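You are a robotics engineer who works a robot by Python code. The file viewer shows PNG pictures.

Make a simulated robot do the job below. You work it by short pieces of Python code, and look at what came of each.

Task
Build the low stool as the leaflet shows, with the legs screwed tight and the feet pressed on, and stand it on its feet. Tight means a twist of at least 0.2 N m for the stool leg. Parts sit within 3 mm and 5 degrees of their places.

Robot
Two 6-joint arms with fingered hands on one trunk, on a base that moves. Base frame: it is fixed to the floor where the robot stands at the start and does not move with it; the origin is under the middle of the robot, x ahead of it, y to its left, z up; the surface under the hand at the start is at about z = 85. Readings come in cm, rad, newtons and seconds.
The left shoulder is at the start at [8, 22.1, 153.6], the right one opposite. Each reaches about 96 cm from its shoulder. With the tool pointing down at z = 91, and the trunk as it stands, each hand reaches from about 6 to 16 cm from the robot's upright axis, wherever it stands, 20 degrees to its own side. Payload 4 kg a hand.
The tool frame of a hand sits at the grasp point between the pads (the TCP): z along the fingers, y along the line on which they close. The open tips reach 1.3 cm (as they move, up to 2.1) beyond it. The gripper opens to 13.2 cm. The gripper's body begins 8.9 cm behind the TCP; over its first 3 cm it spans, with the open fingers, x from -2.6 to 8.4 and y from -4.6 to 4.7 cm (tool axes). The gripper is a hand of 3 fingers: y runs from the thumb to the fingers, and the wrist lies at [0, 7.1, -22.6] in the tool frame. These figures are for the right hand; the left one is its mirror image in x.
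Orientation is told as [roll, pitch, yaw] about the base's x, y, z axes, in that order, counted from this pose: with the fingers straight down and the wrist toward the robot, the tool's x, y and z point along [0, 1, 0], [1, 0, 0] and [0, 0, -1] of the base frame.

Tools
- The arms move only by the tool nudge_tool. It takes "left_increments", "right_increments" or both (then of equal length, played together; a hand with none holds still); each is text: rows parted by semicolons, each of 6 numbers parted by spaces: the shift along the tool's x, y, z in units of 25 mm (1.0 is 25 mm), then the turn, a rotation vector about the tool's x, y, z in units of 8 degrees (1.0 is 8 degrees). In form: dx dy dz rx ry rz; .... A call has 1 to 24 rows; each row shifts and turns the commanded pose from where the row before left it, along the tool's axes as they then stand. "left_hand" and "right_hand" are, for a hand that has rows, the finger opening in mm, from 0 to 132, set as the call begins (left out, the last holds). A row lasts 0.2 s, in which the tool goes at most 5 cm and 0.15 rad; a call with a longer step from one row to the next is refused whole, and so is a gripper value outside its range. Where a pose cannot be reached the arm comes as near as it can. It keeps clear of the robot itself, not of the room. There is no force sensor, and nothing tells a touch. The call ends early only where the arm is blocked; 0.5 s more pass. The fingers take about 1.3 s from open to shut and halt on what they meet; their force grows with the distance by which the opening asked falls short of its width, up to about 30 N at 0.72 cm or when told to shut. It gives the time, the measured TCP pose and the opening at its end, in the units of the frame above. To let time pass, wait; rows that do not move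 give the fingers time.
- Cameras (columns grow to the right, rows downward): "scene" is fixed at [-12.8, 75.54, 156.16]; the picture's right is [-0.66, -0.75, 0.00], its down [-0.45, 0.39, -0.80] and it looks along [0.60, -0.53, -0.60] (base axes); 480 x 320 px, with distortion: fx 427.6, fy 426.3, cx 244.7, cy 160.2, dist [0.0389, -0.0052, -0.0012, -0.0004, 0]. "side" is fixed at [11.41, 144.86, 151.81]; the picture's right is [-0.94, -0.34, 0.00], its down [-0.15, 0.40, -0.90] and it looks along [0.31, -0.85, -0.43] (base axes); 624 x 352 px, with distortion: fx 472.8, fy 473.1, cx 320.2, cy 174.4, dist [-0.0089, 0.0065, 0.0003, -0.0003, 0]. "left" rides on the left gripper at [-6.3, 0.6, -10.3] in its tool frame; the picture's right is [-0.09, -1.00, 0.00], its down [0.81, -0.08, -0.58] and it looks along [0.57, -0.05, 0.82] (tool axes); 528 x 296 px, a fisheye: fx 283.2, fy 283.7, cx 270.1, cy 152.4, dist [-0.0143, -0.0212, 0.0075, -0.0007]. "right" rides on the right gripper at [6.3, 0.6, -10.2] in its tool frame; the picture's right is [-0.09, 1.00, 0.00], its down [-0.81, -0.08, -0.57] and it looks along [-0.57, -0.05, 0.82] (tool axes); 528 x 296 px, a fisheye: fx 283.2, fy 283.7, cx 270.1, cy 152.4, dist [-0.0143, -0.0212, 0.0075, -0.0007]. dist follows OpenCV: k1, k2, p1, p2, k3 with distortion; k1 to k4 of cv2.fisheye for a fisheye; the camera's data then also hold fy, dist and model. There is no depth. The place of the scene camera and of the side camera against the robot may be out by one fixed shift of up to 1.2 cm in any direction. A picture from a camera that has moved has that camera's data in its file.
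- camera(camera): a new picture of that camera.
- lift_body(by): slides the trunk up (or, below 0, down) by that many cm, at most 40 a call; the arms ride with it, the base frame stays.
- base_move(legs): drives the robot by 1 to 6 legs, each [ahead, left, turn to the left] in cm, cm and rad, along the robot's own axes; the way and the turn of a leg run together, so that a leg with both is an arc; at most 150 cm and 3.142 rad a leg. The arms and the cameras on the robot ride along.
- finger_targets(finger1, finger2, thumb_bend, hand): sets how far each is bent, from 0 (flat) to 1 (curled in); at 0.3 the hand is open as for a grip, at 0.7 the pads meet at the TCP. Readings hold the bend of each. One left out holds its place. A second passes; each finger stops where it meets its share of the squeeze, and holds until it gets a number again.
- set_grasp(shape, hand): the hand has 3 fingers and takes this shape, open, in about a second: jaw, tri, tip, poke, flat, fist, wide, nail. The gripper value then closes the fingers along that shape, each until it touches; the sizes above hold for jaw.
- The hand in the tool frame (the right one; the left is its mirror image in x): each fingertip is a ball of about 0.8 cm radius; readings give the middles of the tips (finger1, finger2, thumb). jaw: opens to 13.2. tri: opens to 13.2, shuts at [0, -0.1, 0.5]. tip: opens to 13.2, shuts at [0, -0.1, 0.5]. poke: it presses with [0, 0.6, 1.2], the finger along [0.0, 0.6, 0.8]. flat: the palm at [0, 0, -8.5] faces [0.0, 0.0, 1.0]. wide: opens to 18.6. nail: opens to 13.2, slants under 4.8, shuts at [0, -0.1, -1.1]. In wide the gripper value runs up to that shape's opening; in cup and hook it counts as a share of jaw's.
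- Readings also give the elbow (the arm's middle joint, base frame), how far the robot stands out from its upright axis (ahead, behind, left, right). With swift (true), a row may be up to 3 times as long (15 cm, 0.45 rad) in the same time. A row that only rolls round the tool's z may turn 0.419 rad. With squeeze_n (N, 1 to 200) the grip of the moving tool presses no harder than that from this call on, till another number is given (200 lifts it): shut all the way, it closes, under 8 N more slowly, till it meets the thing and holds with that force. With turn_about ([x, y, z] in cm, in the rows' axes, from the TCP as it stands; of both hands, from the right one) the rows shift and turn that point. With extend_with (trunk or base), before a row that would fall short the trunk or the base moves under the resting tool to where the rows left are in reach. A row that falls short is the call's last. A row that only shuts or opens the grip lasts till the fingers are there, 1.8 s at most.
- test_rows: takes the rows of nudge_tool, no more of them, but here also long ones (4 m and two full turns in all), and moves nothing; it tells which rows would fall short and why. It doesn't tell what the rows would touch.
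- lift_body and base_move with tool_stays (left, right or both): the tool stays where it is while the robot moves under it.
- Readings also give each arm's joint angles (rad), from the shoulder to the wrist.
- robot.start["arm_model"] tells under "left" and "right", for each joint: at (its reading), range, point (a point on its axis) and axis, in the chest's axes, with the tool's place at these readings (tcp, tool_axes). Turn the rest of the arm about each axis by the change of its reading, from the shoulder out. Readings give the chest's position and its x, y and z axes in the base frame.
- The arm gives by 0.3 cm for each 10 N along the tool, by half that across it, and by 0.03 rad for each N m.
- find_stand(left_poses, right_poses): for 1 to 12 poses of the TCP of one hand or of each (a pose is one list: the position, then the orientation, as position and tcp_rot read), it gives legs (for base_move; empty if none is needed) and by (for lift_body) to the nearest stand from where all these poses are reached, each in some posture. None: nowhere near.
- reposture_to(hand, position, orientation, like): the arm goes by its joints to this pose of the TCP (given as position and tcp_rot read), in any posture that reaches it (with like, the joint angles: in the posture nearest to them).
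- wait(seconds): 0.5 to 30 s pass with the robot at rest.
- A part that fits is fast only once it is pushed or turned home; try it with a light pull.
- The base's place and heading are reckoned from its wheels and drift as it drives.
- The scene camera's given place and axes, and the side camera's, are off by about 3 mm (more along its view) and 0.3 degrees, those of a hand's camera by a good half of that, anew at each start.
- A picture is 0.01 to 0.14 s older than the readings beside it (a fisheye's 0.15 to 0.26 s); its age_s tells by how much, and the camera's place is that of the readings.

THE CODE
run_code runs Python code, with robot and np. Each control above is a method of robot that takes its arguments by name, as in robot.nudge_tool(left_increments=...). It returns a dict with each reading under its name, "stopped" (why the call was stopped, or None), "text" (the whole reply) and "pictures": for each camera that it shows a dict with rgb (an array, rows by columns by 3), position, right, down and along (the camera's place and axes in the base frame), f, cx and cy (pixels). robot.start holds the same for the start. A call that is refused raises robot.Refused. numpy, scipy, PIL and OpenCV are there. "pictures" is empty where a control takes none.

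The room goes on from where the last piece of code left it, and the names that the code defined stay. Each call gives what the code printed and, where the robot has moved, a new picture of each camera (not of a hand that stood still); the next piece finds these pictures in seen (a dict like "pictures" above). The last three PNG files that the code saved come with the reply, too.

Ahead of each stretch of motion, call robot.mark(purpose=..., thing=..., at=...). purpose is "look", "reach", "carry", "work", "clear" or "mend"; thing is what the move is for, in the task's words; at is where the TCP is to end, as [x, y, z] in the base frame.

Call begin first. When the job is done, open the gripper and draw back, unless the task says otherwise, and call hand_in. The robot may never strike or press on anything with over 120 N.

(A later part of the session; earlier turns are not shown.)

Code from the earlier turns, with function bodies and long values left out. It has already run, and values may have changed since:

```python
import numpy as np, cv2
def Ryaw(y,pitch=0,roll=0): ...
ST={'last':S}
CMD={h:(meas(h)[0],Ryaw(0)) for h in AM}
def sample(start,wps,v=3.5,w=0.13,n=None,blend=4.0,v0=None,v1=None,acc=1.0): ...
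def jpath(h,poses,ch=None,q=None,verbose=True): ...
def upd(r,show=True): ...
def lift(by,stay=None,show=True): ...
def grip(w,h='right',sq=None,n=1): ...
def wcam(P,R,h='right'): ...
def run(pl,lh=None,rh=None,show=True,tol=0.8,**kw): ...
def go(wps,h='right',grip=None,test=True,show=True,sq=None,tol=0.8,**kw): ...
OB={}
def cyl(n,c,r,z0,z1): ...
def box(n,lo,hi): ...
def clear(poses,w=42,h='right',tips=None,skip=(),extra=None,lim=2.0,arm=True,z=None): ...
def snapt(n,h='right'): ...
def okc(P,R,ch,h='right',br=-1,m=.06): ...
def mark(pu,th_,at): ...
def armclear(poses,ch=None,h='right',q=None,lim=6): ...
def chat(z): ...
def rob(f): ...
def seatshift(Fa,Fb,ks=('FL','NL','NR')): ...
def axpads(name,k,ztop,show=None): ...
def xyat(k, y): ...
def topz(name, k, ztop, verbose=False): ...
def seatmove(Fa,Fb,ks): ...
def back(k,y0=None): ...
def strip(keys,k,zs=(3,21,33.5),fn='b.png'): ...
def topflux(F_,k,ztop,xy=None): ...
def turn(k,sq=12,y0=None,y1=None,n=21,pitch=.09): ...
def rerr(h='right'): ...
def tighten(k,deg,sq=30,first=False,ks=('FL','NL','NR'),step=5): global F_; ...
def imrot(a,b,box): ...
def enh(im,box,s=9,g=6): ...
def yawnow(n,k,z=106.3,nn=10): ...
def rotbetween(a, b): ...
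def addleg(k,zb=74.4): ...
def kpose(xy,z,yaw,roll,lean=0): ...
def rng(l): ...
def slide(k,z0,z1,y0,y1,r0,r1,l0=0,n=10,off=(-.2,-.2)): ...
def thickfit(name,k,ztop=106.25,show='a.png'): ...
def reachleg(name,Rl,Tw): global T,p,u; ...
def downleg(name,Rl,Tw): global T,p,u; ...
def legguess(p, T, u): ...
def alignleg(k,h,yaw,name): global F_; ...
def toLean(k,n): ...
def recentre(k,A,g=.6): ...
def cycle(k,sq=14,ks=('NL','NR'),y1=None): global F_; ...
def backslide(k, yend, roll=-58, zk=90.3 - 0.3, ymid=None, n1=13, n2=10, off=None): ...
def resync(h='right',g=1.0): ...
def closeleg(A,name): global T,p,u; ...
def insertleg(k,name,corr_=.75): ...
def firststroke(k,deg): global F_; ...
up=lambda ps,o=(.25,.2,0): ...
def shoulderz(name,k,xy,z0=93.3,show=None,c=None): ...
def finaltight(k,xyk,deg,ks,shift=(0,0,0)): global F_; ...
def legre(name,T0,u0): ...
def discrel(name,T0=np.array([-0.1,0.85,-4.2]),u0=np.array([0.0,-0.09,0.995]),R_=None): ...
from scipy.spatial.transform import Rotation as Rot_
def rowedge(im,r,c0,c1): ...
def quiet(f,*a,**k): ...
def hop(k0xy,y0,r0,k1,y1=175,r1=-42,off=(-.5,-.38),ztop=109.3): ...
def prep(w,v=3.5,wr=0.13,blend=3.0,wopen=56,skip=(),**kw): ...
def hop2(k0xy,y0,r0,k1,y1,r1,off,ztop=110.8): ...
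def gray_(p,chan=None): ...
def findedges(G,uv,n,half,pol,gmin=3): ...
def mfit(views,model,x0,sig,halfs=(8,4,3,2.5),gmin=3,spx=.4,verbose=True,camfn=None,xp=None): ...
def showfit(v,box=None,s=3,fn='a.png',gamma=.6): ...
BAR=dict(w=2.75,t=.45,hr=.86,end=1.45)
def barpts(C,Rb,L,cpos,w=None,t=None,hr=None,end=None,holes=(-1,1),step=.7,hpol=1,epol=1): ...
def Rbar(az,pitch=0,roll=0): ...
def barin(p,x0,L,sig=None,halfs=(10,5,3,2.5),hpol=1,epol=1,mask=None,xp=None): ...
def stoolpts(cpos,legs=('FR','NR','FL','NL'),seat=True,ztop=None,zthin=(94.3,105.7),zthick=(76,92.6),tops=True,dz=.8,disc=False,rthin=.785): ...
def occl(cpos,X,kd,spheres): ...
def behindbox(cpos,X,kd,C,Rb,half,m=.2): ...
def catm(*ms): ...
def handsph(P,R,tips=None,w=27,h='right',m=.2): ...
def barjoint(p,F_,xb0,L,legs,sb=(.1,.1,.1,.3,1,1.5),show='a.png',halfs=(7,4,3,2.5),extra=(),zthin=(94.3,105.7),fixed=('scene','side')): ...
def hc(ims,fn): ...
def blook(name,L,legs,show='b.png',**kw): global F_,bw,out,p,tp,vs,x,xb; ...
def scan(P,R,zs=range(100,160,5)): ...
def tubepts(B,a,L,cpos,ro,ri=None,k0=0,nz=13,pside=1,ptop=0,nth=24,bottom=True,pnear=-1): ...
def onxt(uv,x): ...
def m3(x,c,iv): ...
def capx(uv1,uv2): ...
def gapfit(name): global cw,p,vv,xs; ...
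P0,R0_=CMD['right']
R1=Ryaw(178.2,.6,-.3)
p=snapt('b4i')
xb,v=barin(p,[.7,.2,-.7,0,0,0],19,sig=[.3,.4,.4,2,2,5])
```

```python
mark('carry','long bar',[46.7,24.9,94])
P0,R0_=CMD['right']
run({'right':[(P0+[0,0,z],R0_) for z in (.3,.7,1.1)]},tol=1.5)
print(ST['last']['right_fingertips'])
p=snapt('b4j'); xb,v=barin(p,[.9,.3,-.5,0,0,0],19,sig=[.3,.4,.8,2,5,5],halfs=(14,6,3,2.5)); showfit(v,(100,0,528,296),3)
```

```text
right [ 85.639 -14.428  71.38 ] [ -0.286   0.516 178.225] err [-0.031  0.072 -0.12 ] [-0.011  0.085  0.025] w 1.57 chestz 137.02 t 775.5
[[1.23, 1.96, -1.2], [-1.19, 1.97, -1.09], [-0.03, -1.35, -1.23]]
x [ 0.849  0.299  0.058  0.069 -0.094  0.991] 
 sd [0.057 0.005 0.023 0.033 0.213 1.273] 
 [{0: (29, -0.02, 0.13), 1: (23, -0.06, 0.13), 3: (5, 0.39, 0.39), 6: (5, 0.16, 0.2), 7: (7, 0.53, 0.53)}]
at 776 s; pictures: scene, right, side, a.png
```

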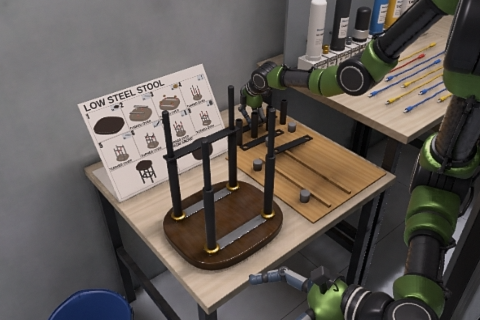

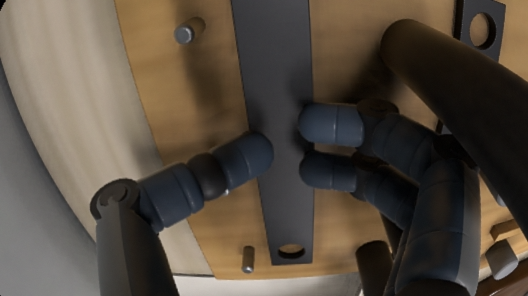

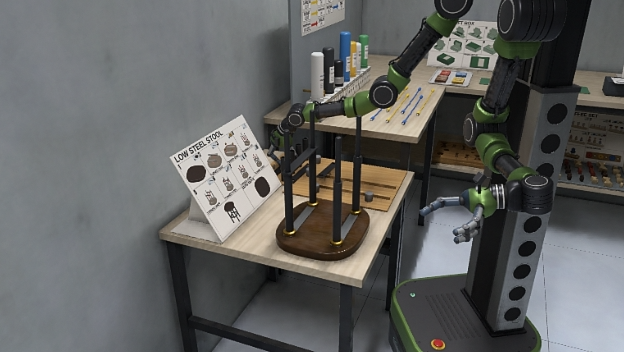

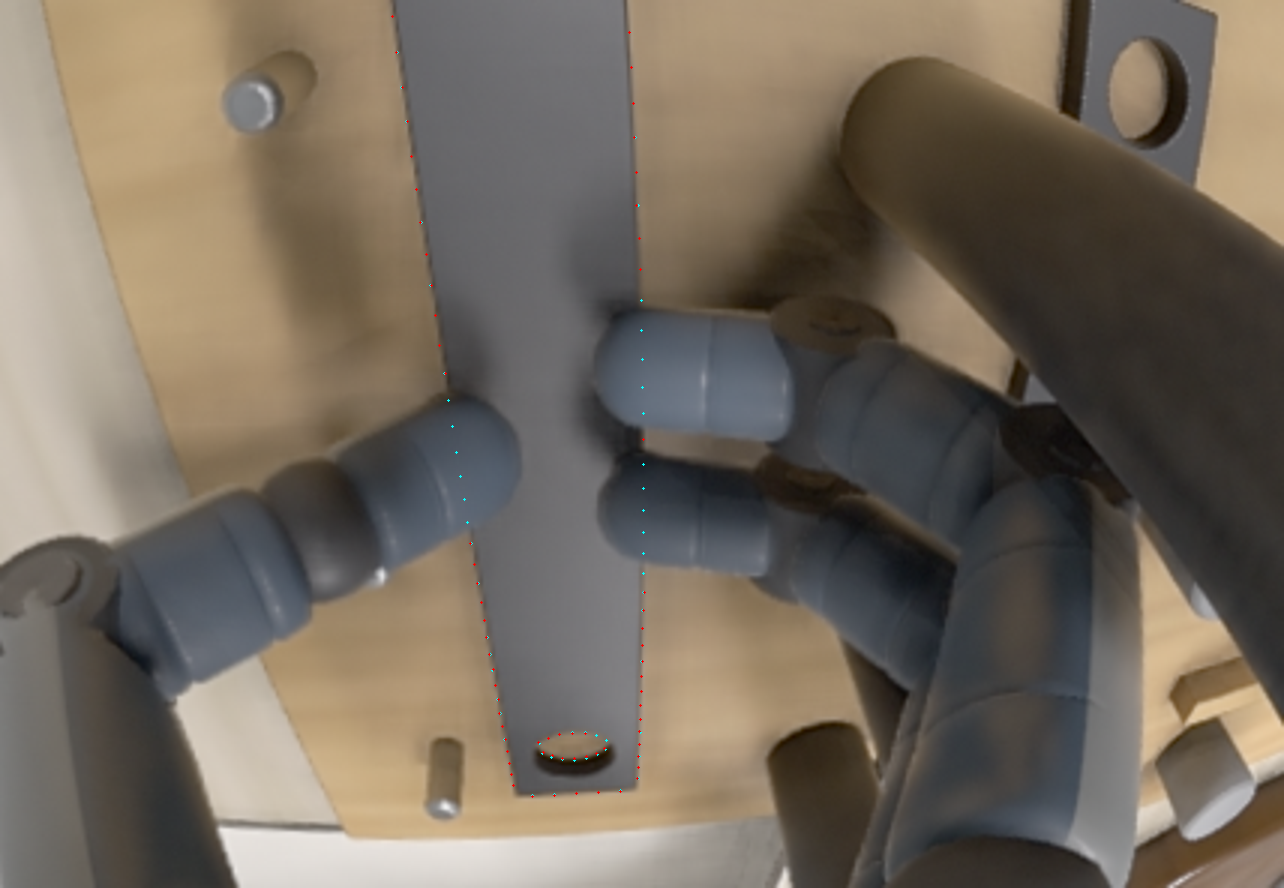

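```python
mark('mend','long bar',[85.4,-14.45,70.2])
P0,R0_=CMD['right']; R1=Ryaw(178.2,-.3,-.1)
Pg=np.array([85.38,-14.47,70.1])
run({'right':[(np.r_[Pg[:2],z],R1) for z in (71.5,71.45,71.1,70.7,70.35,70.1)]},rh=39,squeeze_n=200,tol=1.5)
print(ST['last']['right_fingertips'])
gapfit('b4k')
```

```text
right [ 85.578 -14.348  70.5  ] [ -0.286   0.401 178.111] err [0.198 0.122 0.4  ] [ 0.164 -0.707 -0.089] w 3.98 chestz 136.98 t 777.6
[[1.21, 2.66, -1.06], [-1.2, 2.83, -1.06], [-0.02, -2.72, -1.36]]
fit [ 79.68 -17.75  70.71  85.33 -15.    88.29] gap centre in tool [ 0.06  5.8  -5.24] bar centre in tool [ 0.65  0.23 -0.7 ] err [0.2  0.12 0.4 ]
at 778 s; pictures: scene, right, side, a.png
```

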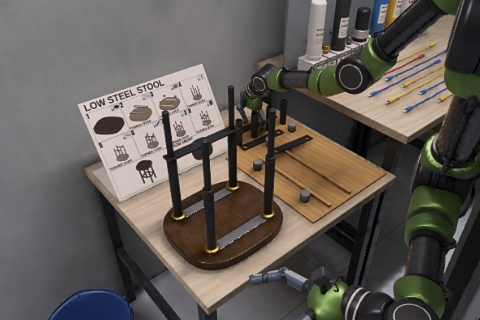

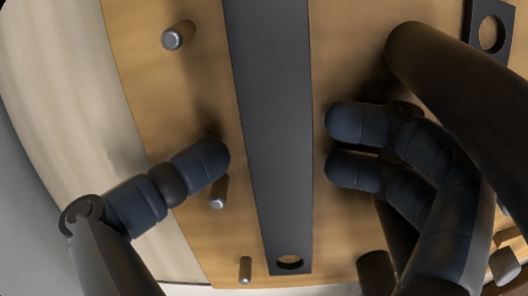

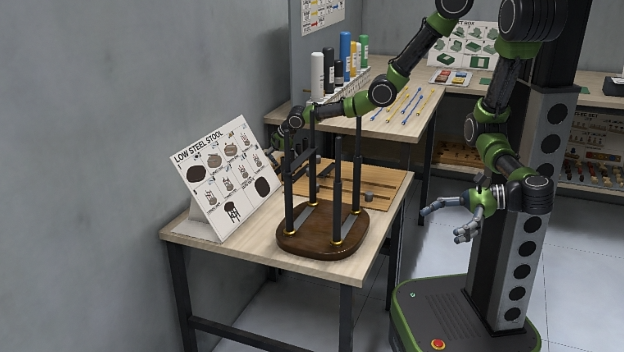

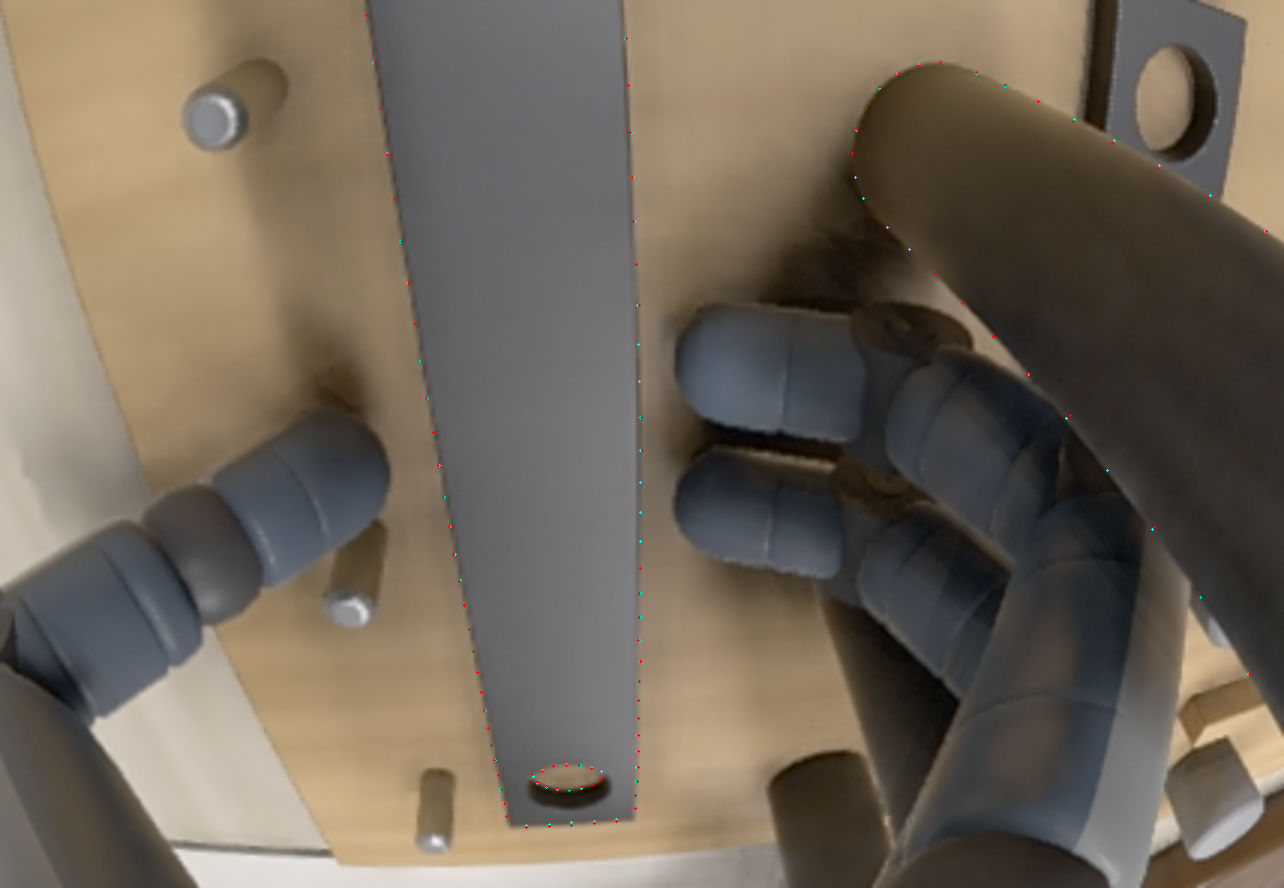

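```python
grip(0,'right',sq=20)
BAR['w']=2.82
p=snapt('b4l'); xb,v=barin(p,[.7,.1,-.7,0,0,0],19,sig=[.3,.4,.4,2,2,8]); showfit(v,(100,0,528,296),3)
```

```text
right [ 85.728 -14.328  70.57 ] [ -0.286   0.573 178.225] err [0.348 0.142 0.47 ] [ 0.159 -0.878  0.026] w 2.89 chestz 137.02 t 778.4
tips [[1.12, 2.26, -1.1], [-1.2, 2.35, -1.1], [-0.03, -2.14, -1.3]] bend [0.66, 0.66, 0.48]
x [ 0.765  0.117 -0.681  0.039 -0.195  2.95 ] 
 sd [0.054 0.004 0.023 0.034 0.195 0.983] 
 [{0: (34, 0.0, 0.11), 1: (27, -0.04, 0.26), 3: (5, 0.22, 0.22), 6: (6, 0.05, 0.09), 7: (7, 0.77, 0.77)}]
at 778 s; pictures: scene, right, side, a.png
```

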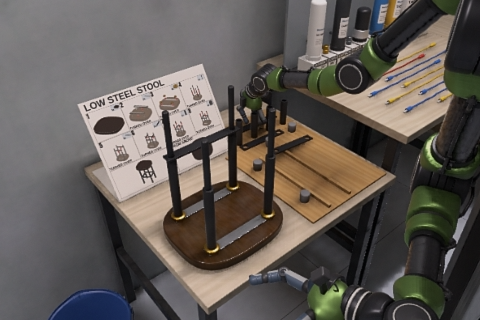

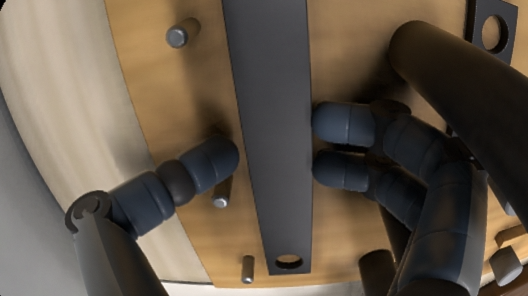

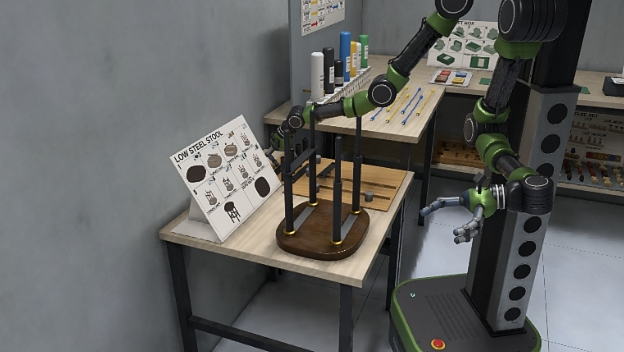

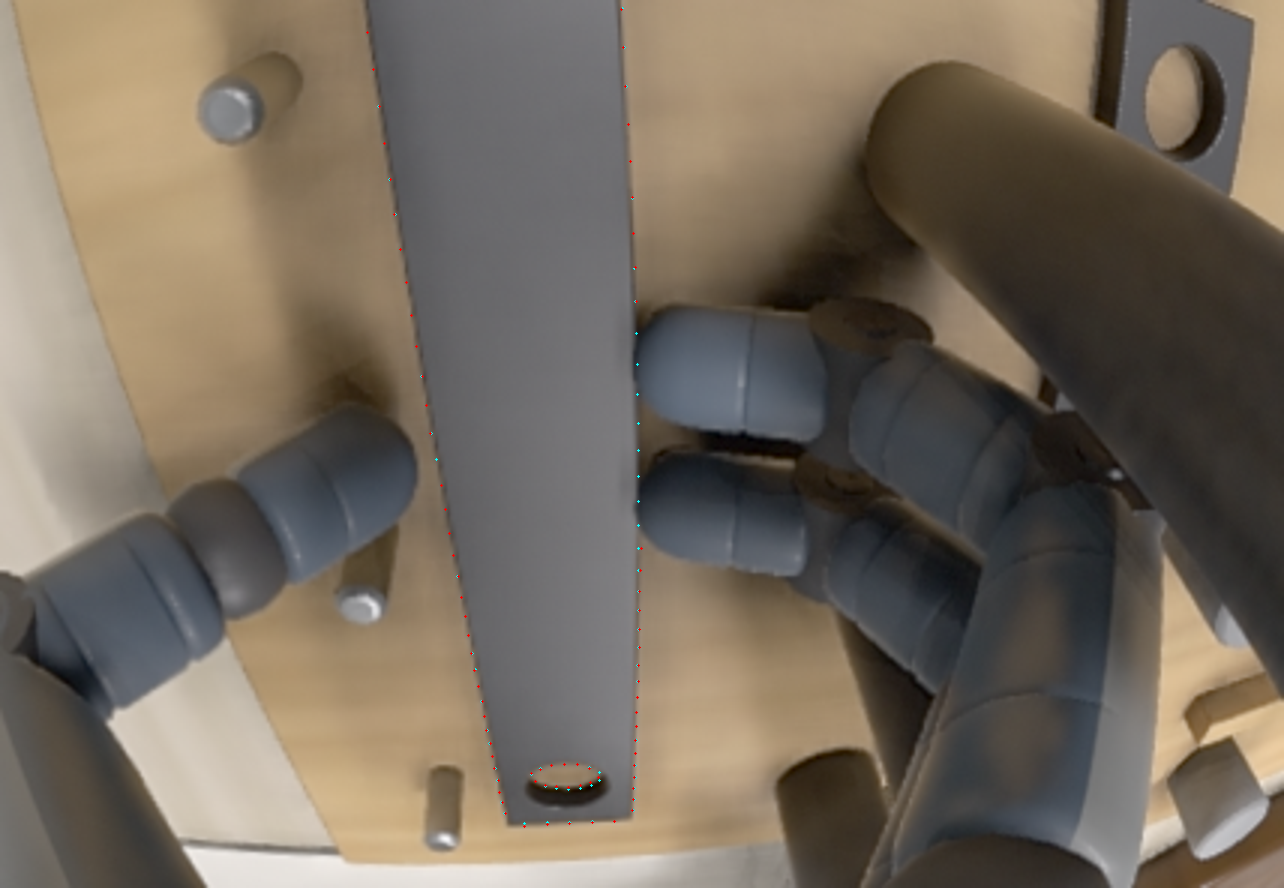

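```python
P0,R0_=CMD['right']
run({'right':[(P0+[0,0,.1],R0_)]*4},rh=0,squeeze_n=200,tol=1.5)
print(ST['last']['right_fingertips'])
p=snapt('b4m'); xb,v=barin(p,xb,19,sig=[.3,.4,.4,2,2,8]); showfit(v,(150,40,420,296),4)
```

```text
right [ 85.518 -14.339  70.42 ] [ -0.172   0.286 178.225] err [0.138 0.131 0.22 ] [ 0.054 -0.588  0.025] w 2.61 chestz 137.01 t 779.5
[[1.27, 2.06, -1.1], [-1.22, 2.07, -1.14], [0.01, -1.89, -1.47]]
x [ 0.82   0.104 -0.759  0.076 -0.15   1.391] 
 sd [0.058 0.005 0.024 0.036 0.207 1.215] 
 [{0: (30, -0.03, 0.14), 1: (24, -0.04, 0.31), 3: (5, 0.53, 0.53), 6: (6, 0.13, 0.23), 7: (7, 0.48, 0.48)}]
at 780 s; pictures: scene, side, a.png
```

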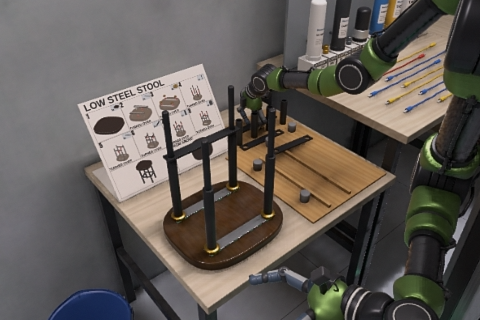

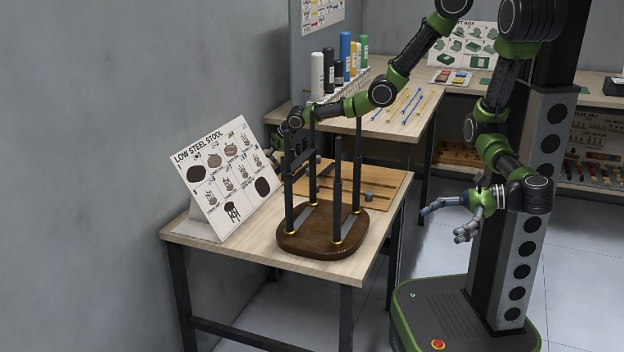

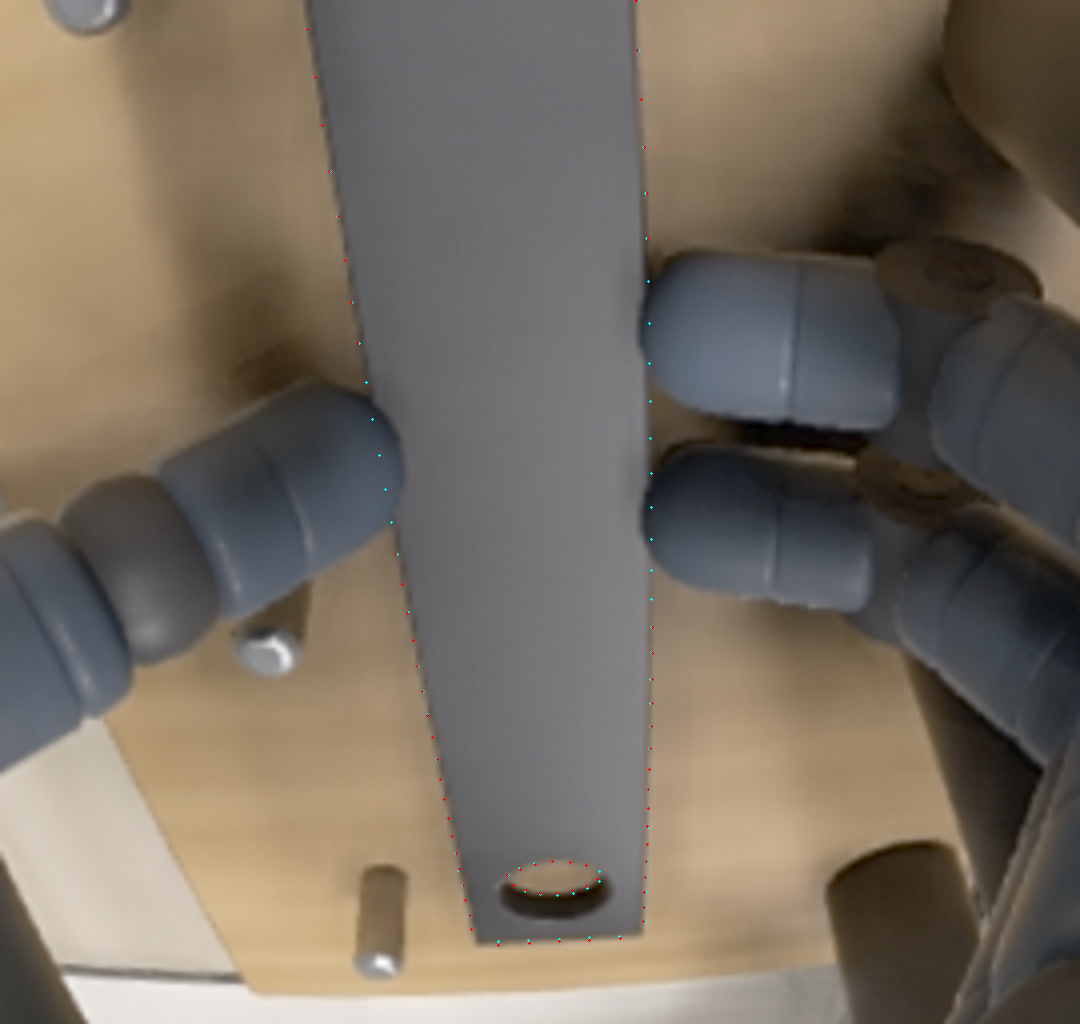

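```python
mark('carry','long bar',[46.7,24.9,94])
P0,R0_=CMD['right']
run({'right':[(P0+[0,0,z],R0_) for z in (.15,.35,.6,.85,1.1)]},tol=1.5)
print(ST['last']['right_fingertips'])
p=snapt('b4n'); xb,v=barin(p,[.8,.1,-.4,0,0,0],19,sig=[.3,.4,.8,2,5,10],halfs=(14,6,3,2.5)); showfit(v,(150,40,420,296),4)
```

```text
right [ 85.289 -14.439  71.28 ] [ -0.057  -0.286 177.939] err [-0.091  0.031 -0.02 ] [-0.043 -0.012 -0.261] w 1.62 chestz 137.1 t 781.1
[[1.21, 1.61, -1.14], [-1.25, 1.7, -1.09], [-0.08, -1.36, -1.3]]
x [0.748 0.063 0.004 0.29  0.044 1.346] 
 sd [0.058 0.005 0.026 0.037 0.223 1.12 ] 
 [{0: (29, -0.0, 0.11), 1: (22, -0.0, 0.25), 3: (5, 0.37, 0.37), 6: (6, 0.12, 0.18), 7: (7, 0.48, 0.48)}]
at 781 s; pictures: scene, right, side, a.png
```

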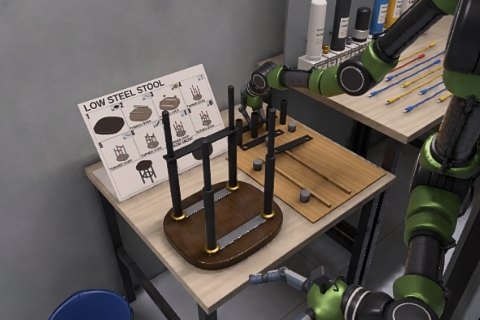

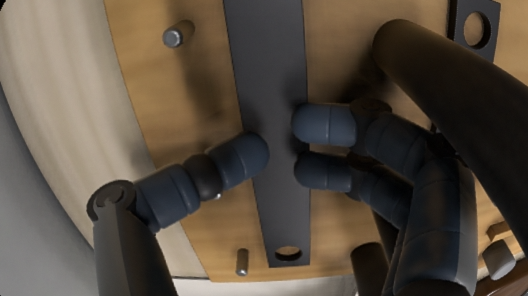

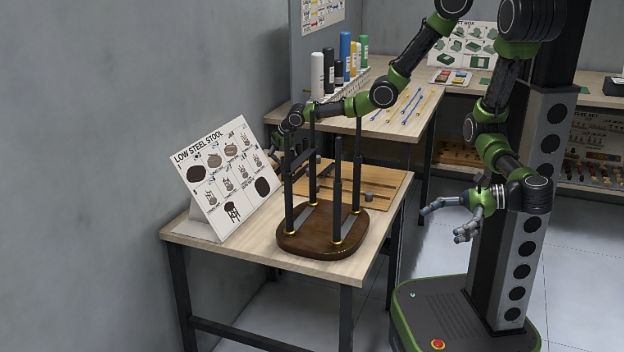

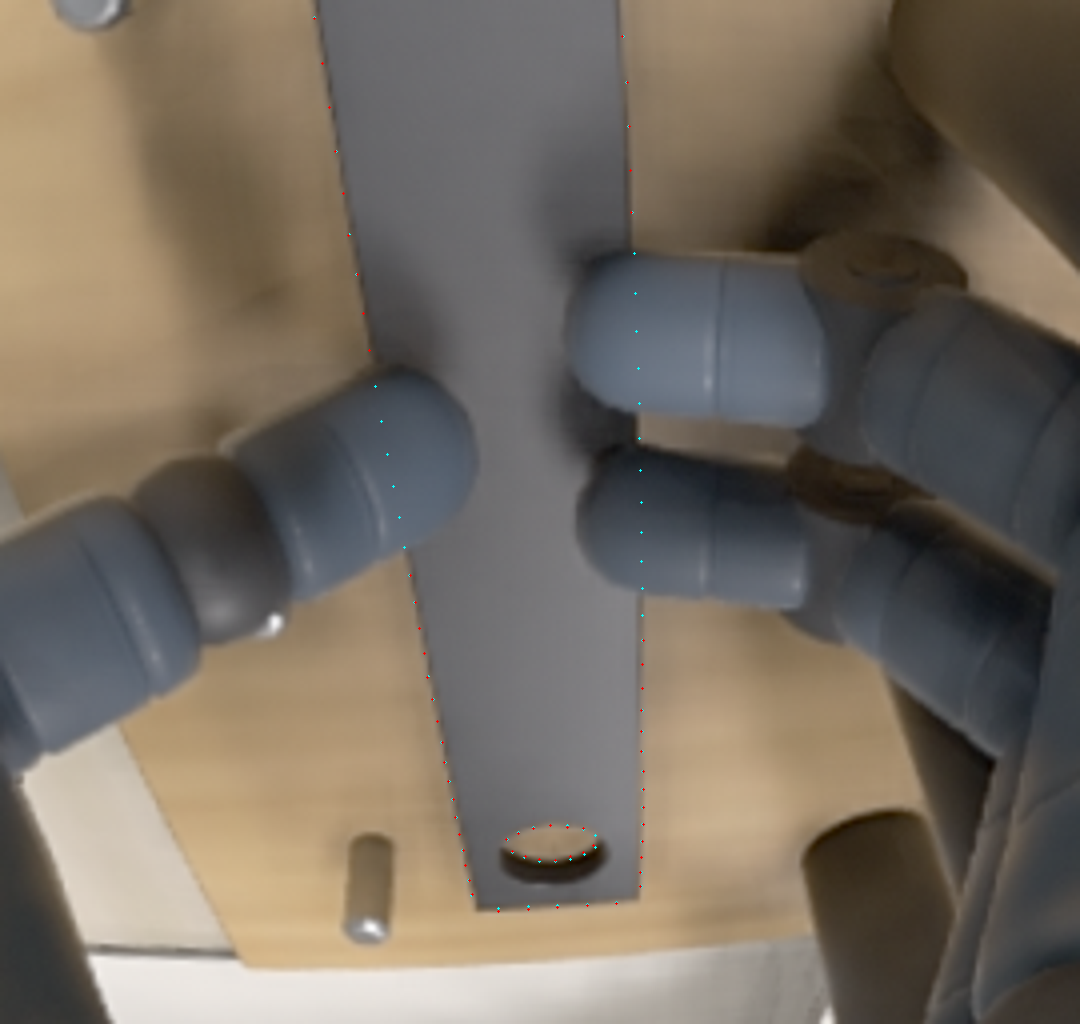

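```python
mark('mend','long bar',[85.3,-14.45,72.3])
P0,R0_=CMD['right']; R1=Ryaw(178.3,0,-.1)
go([(np.array([85.33,-14.47,73.4]),R1)],v=1.,grip=30)
upd(robot.set_grasp(shape='jaw',hand='right'),show=False)
run({'right':[(np.array([85.33,-14.47,z]),R1) for z in (73.4,73.4,73.35,73.25,73.1,72.85,72.6,72.4,72.25)]},rh=38,tol=1.5)
print(ST['last']['right_fingertips'])
gapfit('b4o')
```

```text
right [ 85.148 -14.36   73.44 ] [ -0.115  -0.172 177.939] err [-0.182  0.11   0.04 ] [ 0.02   0.171 -0.361] w 2.98 chestz 137.1 t 782.5
right [ 85.298 -14.359  72.09 ] [  0.286   0.    178.34 ] err [-0.032  0.111 -0.16 ] [-0.386  0.011  0.04 ] w 3.82 chestz 137.1 t 787.6
[[1.3, 2.7, 0.46], [-1.18, 2.7, 0.46], [-0.02, -2.8, 0.38]]
fit [ 79.67 -17.76  70.52  85.16 -15.    88.64] gap centre in tool [ 0.08  5.55 -5.2 ] bar centre in tool [0.64 0.12 1.09] err [-0.03  0.11 -0.16]
at 788 s; pictures: scene, right, side, a.png
```

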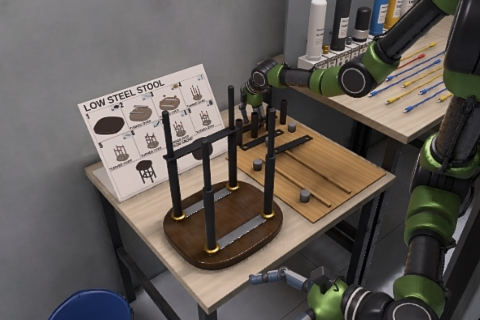

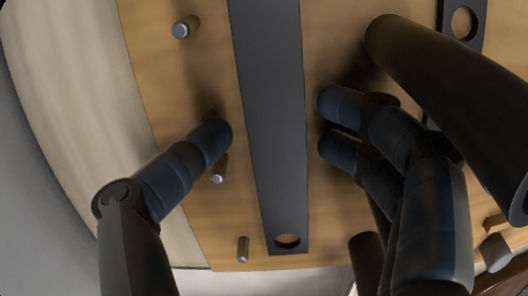

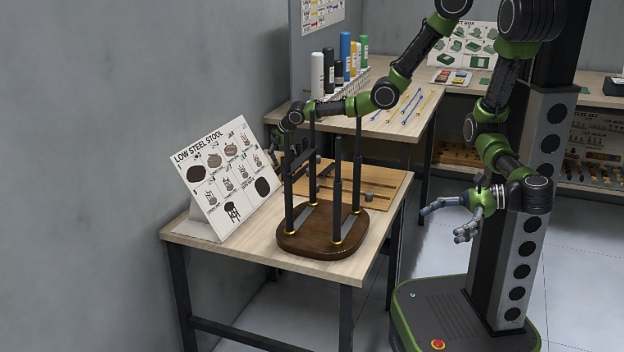

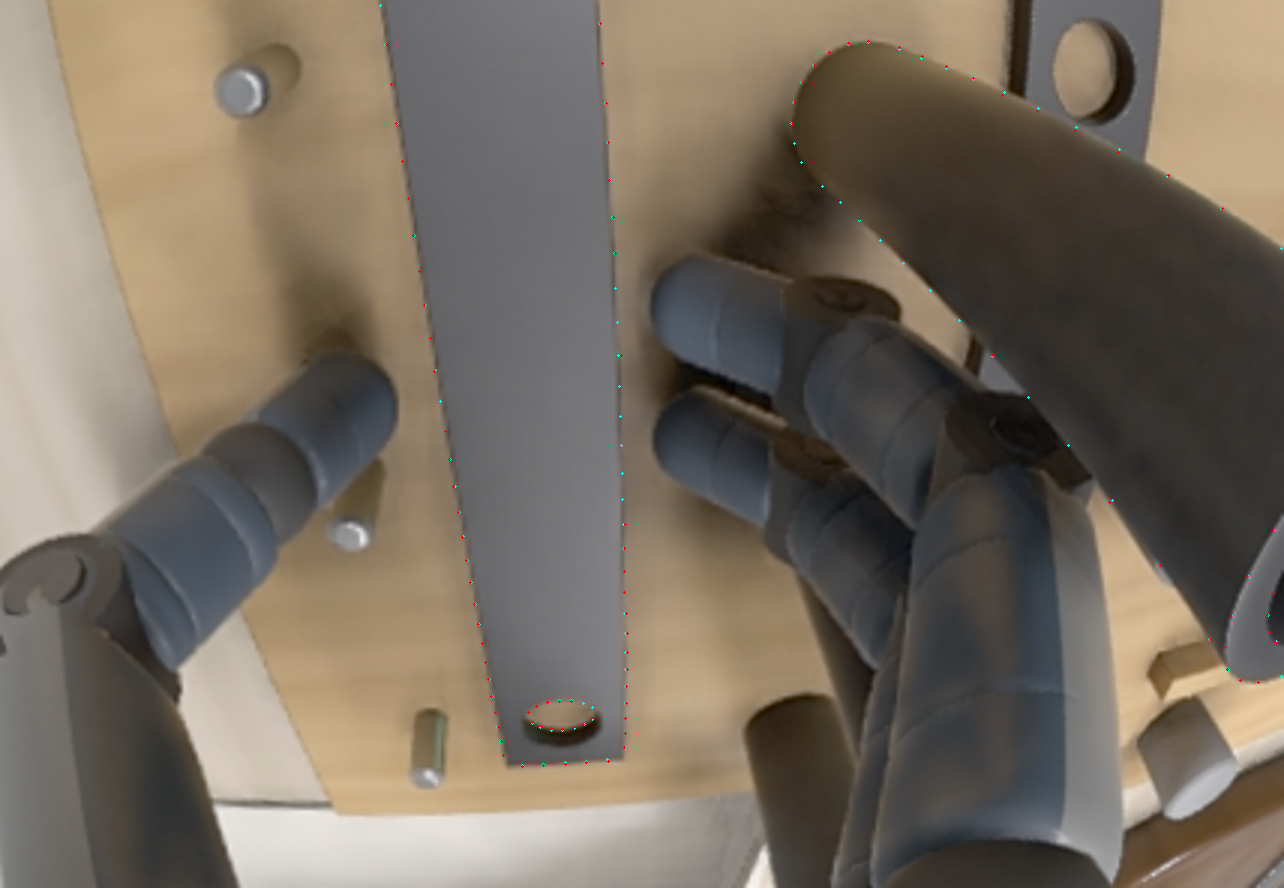

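```python
P0,R0_=CMD['right']
run({'right':[(P0+[-.05,0,z],R0_) for z in (-.2,-.4)]},tol=1.5)
print(ST['last']['right_fingertips'])
p=snapt('b4p'); xb,v=barin(p,[.7,.1,.95,0,0,0],19,sig=[.3,.4,.4,2,2,1])
```

```text
right [ 85.338 -14.359  72.06 ] [  0.286  -0.115 178.34 ] err [0.058 0.111 0.21 ] [-0.383  0.126  0.04 ] w 3.87 chestz 137.0 t 788.5
[[1.3, 2.7, 0.46], [-1.18, 2.7, 0.46], [-0.02, -2.8, 0.38]]
x [0.866 0.1   0.998 0.291 0.546 0.265] 
 sd [0.058 0.004 0.024 0.039 0.25  0.79 ] 
 [{0: (35, 0.01, 0.13), 1: (30, 0.03, 0.19), 3: (5, 0.36, 0.36), 6: (5, 0.1, 0.32), 7: (7, 0.43, 0.43)}]
at 789 s; pictures: scene, side
```

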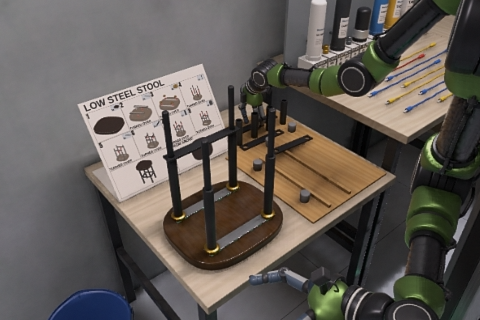

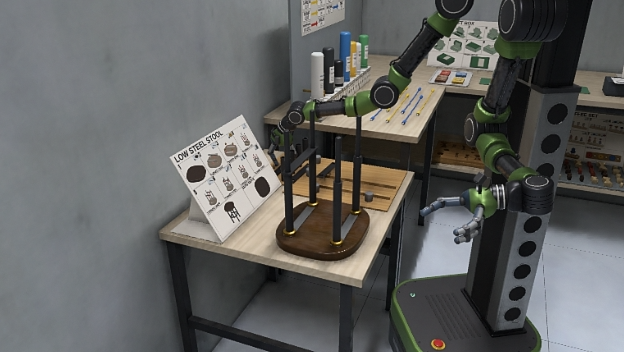

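```python
grip(0,'right',sq=20)
p=snapt('b4q'); xb,v=barin(p,[.8,.05,1.0,0,0,0],19,sig=[.3,.4,.4,2,2,5]); showfit(v,(150,40,420,296),4)
```

```text
right [ 85.269 -14.449  72.28 ] [  0.286   0.    178.34 ] err [-0.011  0.021  0.43 ] [-0.386  0.011  0.04 ] w 2.86 chestz 136.99 t 789.3
tips [[1.28, 2.25, 0.48], [-1.17, 2.38, 0.51], [0.05, -2.27, 0.41]] bend [0.62, 0.61, 0.61]
x [0.845 0.129 0.975 0.241 0.277 1.134] 
 sd [0.057 0.005 0.029 0.04  0.242 1.027] 
 [{0: (35, -0.03, 0.18), 1: (24, 0.03, 0.27), 3: (5, 0.26, 0.26), 6: (6, 0.09, 0.11), 7: (7, 0.7, 0.7)}]
at 789 s; pictures: scene, right, side, a.png
```

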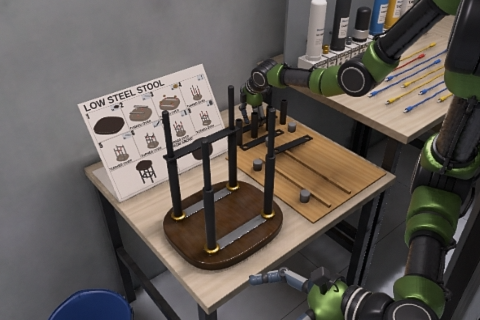

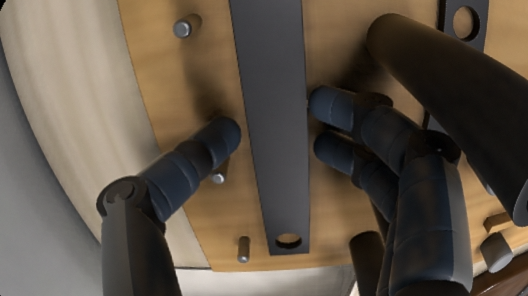

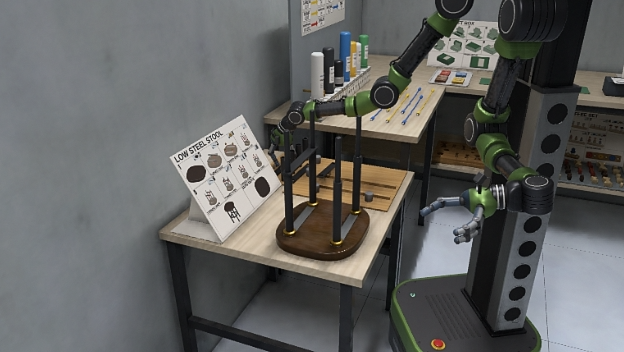

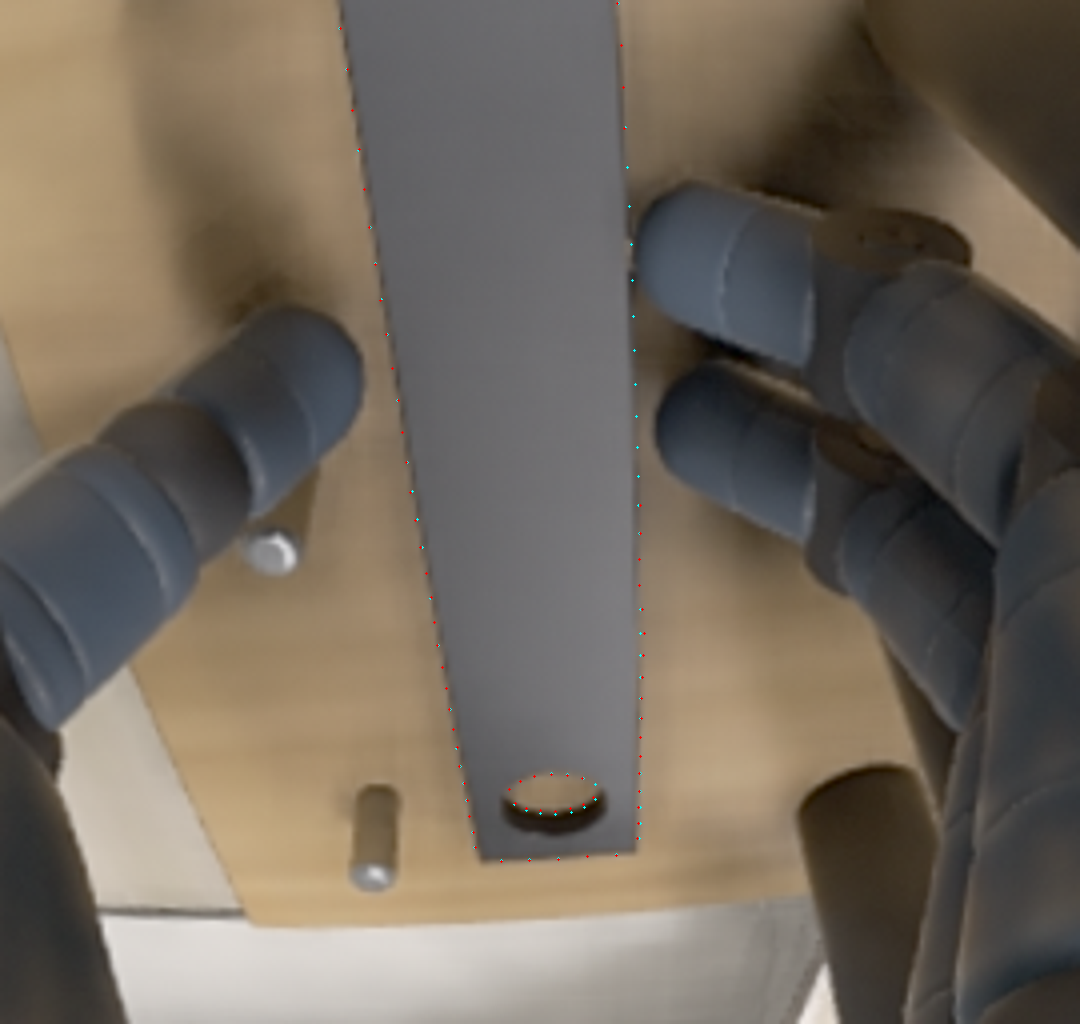

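```python
P0,R0_=CMD['right']
run({'right':[(P0+[0,0,.38],R0_)]*4},rh=0,squeeze_n=20,tol=1.5)
print(ST['last']['right_fingertips'])
p=snapt('b4r'); xb,v=barin(p,[.8,.05,1.0,0,0,0],19,sig=[.3,.4,.4,2,2,5]); showfit(v,(150,40,420,296),4)
```

```text
right [ 85.288 -14.359  72.37 ] [  0.172   0.    178.34 ] err [0.008 0.111 0.14 ] [-0.272  0.008  0.04 ] w 2.45 chestz 137.03 t 790.3
[[1.2, 2.08, 0.45], [-1.27, 1.97, 0.45], [-0.03, -1.86, 0.28]]
x [0.903 0.099 0.95  0.277 0.612 1.129] 
 sd [0.054 0.005 0.029 0.038 0.234 1.043] 
 [{0: (31, -0.03, 0.09), 1: (24, 0.06, 0.22), 3: (5, 0.18, 0.18), 6: (6, 0.1, 0.16), 7: (7, 0.7, 0.7)}]
at 790 s; pictures: scene, right, side, a.png
```

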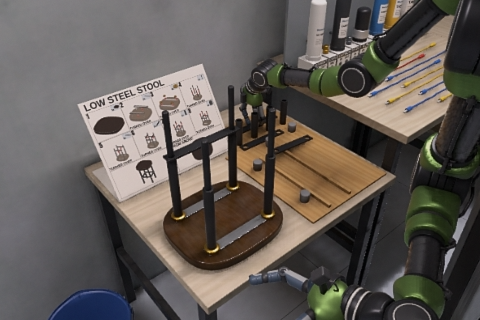

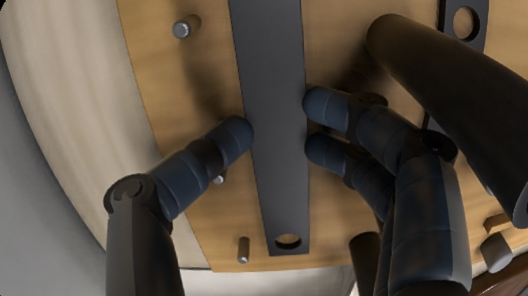

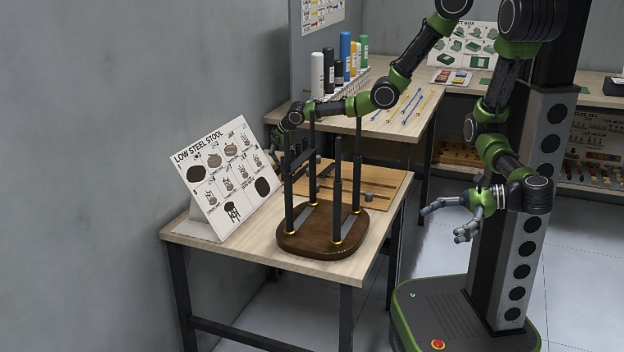

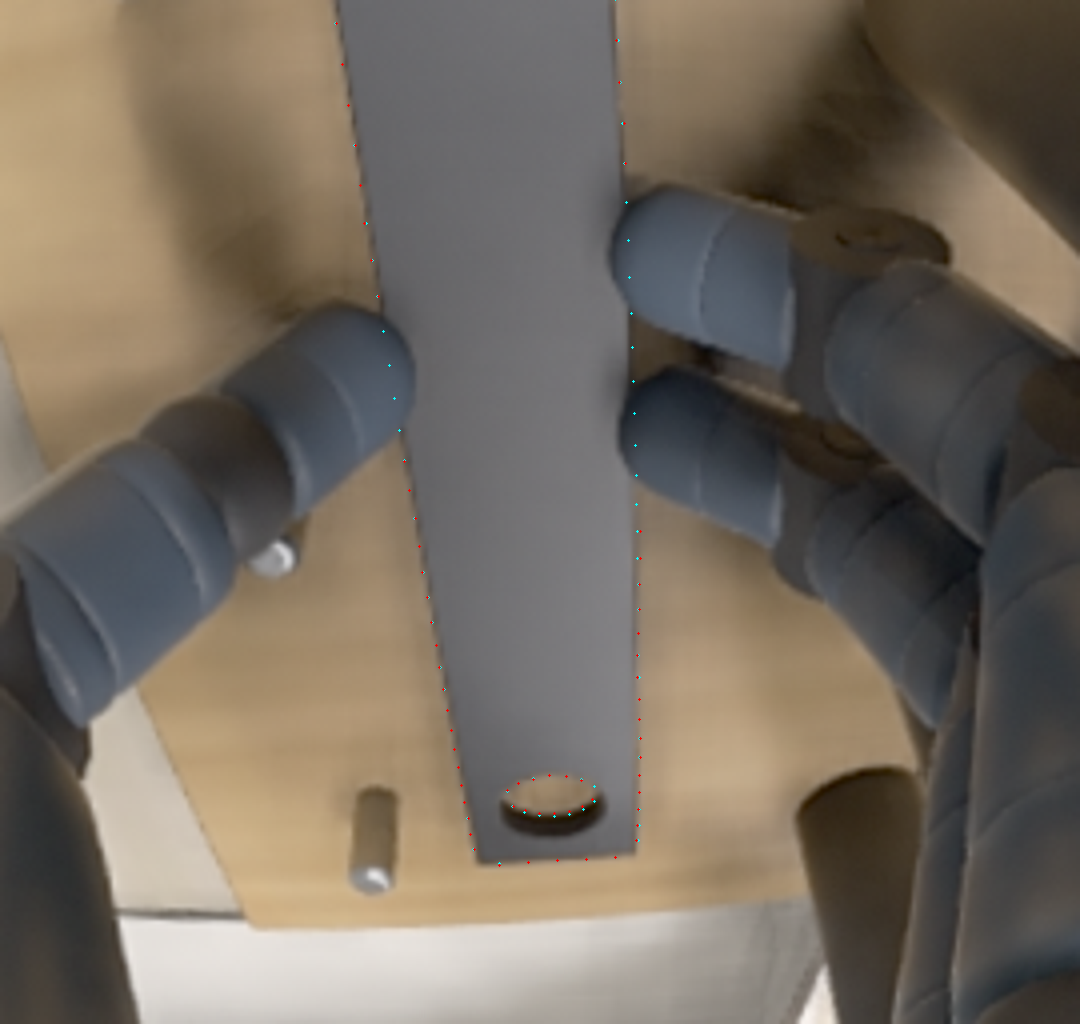

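```python
for k,(x_,y_) in zip(('sl1','sl2','sl3','sl4'),((79.9,-3.75),(79.78,-10.75),(79.66,-17.78),(79.54,-24.8))):
    OB.pop(k); cyl(k,(x_,y_),1.24,70.6,80.3)
OB.pop('b4'); box('b4',(83.6,-26.1,70.6),(86.9,-3.9,71.15))
def prep0(w,wopen,v=3,wr=.15,blend=2.,off=(0,0,0),**kw):
    ps=sample(CMD['right'],w,v=v,w=wr,blend=blend,**kw); print('rows',len(ps)); dense=[]
    for a,b in zip([CMD['right']]+ps[:-1],ps):
        for s in (.33,.67,1): dense.append((a[0]+(b[0]-a[0])*s+np.array(off),Rot_.from_rotvec(Rot_.from_matrix(b[1]@a[1].T).as_rotvec()*s).as_matrix()@a[1]))
    clear(dense,wopen,'right',lim=2.0); jpath('right',ps); armclear(ps); return ps
P0,R0_=CMD['right']
w=[(P0+[0,0,1.2],R0_),(np.array([86.0,-14.5,75.6]),Ryaw(177)),(np.array([87.2,-14.6,77.5]),Ryaw(160)),(np.array([87.0,-14.8,78.5]),Ryaw(125)),(np.array([84.9,-15.0,78.5]),Ryaw(92))]
ps=prep0(w,34,v=1.6,wr=.16)
for z in (131,129,127): print(z,okc(np.array([84.9,-15.1,70.5]),Ryaw(92),chat(z),'right'))
```

```text
rows 12
clear: [('sl3', (0.05, 0, (1.2, 4.8, -4.5))), ('sl2', (0.16, 0, (-1.2, 4.8, -4.5))), ('b4', (0.48, 0, (-1.2, 2.6, 0.5))), ('tray', (0.73, 0, (1.2, 2.6, 0.5))), ('peg1', (0.74, 0, (0.0, -2.8, -0.1))), ('table', (1.21, 0, (1.2, 2.6, 0.5)))]
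right n 12 min margin 0.10 maxstep 0.21 bad [] qend [ 0.298  0.726  0.     0.642 -0.686 -1.532 -1.304]
 arm: []
131 [ 0.3    0.779  0.     0.481 -0.692 -1.447 -1.236]
129 [ 0.3    0.724  0.     0.646 -0.686 -1.533 -1.306]
127 [ 0.3    0.694  0.     0.76  -0.686 -1.598 -1.36 ]
at 790 s; pictures: none, as the robot has not moved
```

```python
w=[(P0+[0,0,1.2],R0_),(np.array([86.0,-14.5,75.6]),Ryaw(177)),(np.array([87.0,-14.6,78.0]),Ryaw(160)),(np.array([86.6,-14.8,79.8]),Ryaw(125)),(np.array([84.9,-15.1,80.4]),Ryaw(92))]
ps=prep0(w,34,v=1.6,wr=.16)
mark('mend','long bar',[84.9,-15.1,70.6])
run({'right':ps},rh=34,squeeze_n=200,swift=True,tol=1.5)
upd(robot.set_grasp(shape='wide',hand='right'),show=False); print(ST['last']['right_fingertips'],ST['last']['right_width'])
lift(-7.5,show=False)
grip(172,'right')
p=snapt('b4s'); cw=wcam(*p['tcp'],'right'); vs_=[dict(p=p,c=cw,mask=None)]
x4b,sd=mfit(vs_,lambda x,c,iv:barpts(x[:3],Rbar(x[3]),19,c['position'],step=.5,w=2.82),[85.5,-15.15,71.18,88.5],[.5,.4,.2,2],halfs=(12,6,3,2.5))
showfit(vs_[0],(0,0,528,296),3)
```

```text
rows 12
clear: [('sl3', (0.05, 0, (1.2, 4.8, -4.5))), ('sl2', (0.16, 0, (-1.2, 4.8, -4.5))), ('b4', (0.48, 0, (-1.2, 2.6, 0.5))), ('tray', (0.73, 0, (1.2, 2.6, 0.5))), ('peg1', (0.74, 0, (0.0, -2.8, -0.1))), ('table', (1.21, 0, (1.2, 2.6, 0.5)))]
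right n 12 min margin 0.10 maxstep 0.20 bad [] qend [ 0.3    0.696  0.     0.754 -0.686 -1.595 -1.357]
 arm: []
right [ 84.88 -14.91  80.28] [-0.057  0.229 91.881] err [-0.02  0.19 -0.12] [-0.227 -0.065 -0.119] w 3.49 chestz 137.07 t 793.3
[[1.12, 10.03, -1.12], [-1.23, 9.86, -0.96], [-0.02, -10.11, -1.29]] 18.31
right [ 84.81 -15.03  72.72] [-0.057  0.229 91.938] err [-0.09  0.07 -0.18] [-0.227 -0.065 -0.062] w 17.05 chestz 129.51 t 796.7
tips [[1.21, 9.35, -0.72], [-1.16, 9.37, -0.83], [-0.07, -9.5, -0.99]] bend [0.11, 0.11, 0.31]
x [ 85.33  -15.155  71.16   88.415] 
 sd [0.016 0.03  0.027 0.043] 
 [{0: (32, 0.05, 0.13), 1: (23, 0.04, 0.15), 5: (1, 0.83, 0.83), 6: (2, 0.05, 0.06), 7: (3, 0.34, 0.34)}]
at 797 s; pictures: scene, right, left, side, a.png
```

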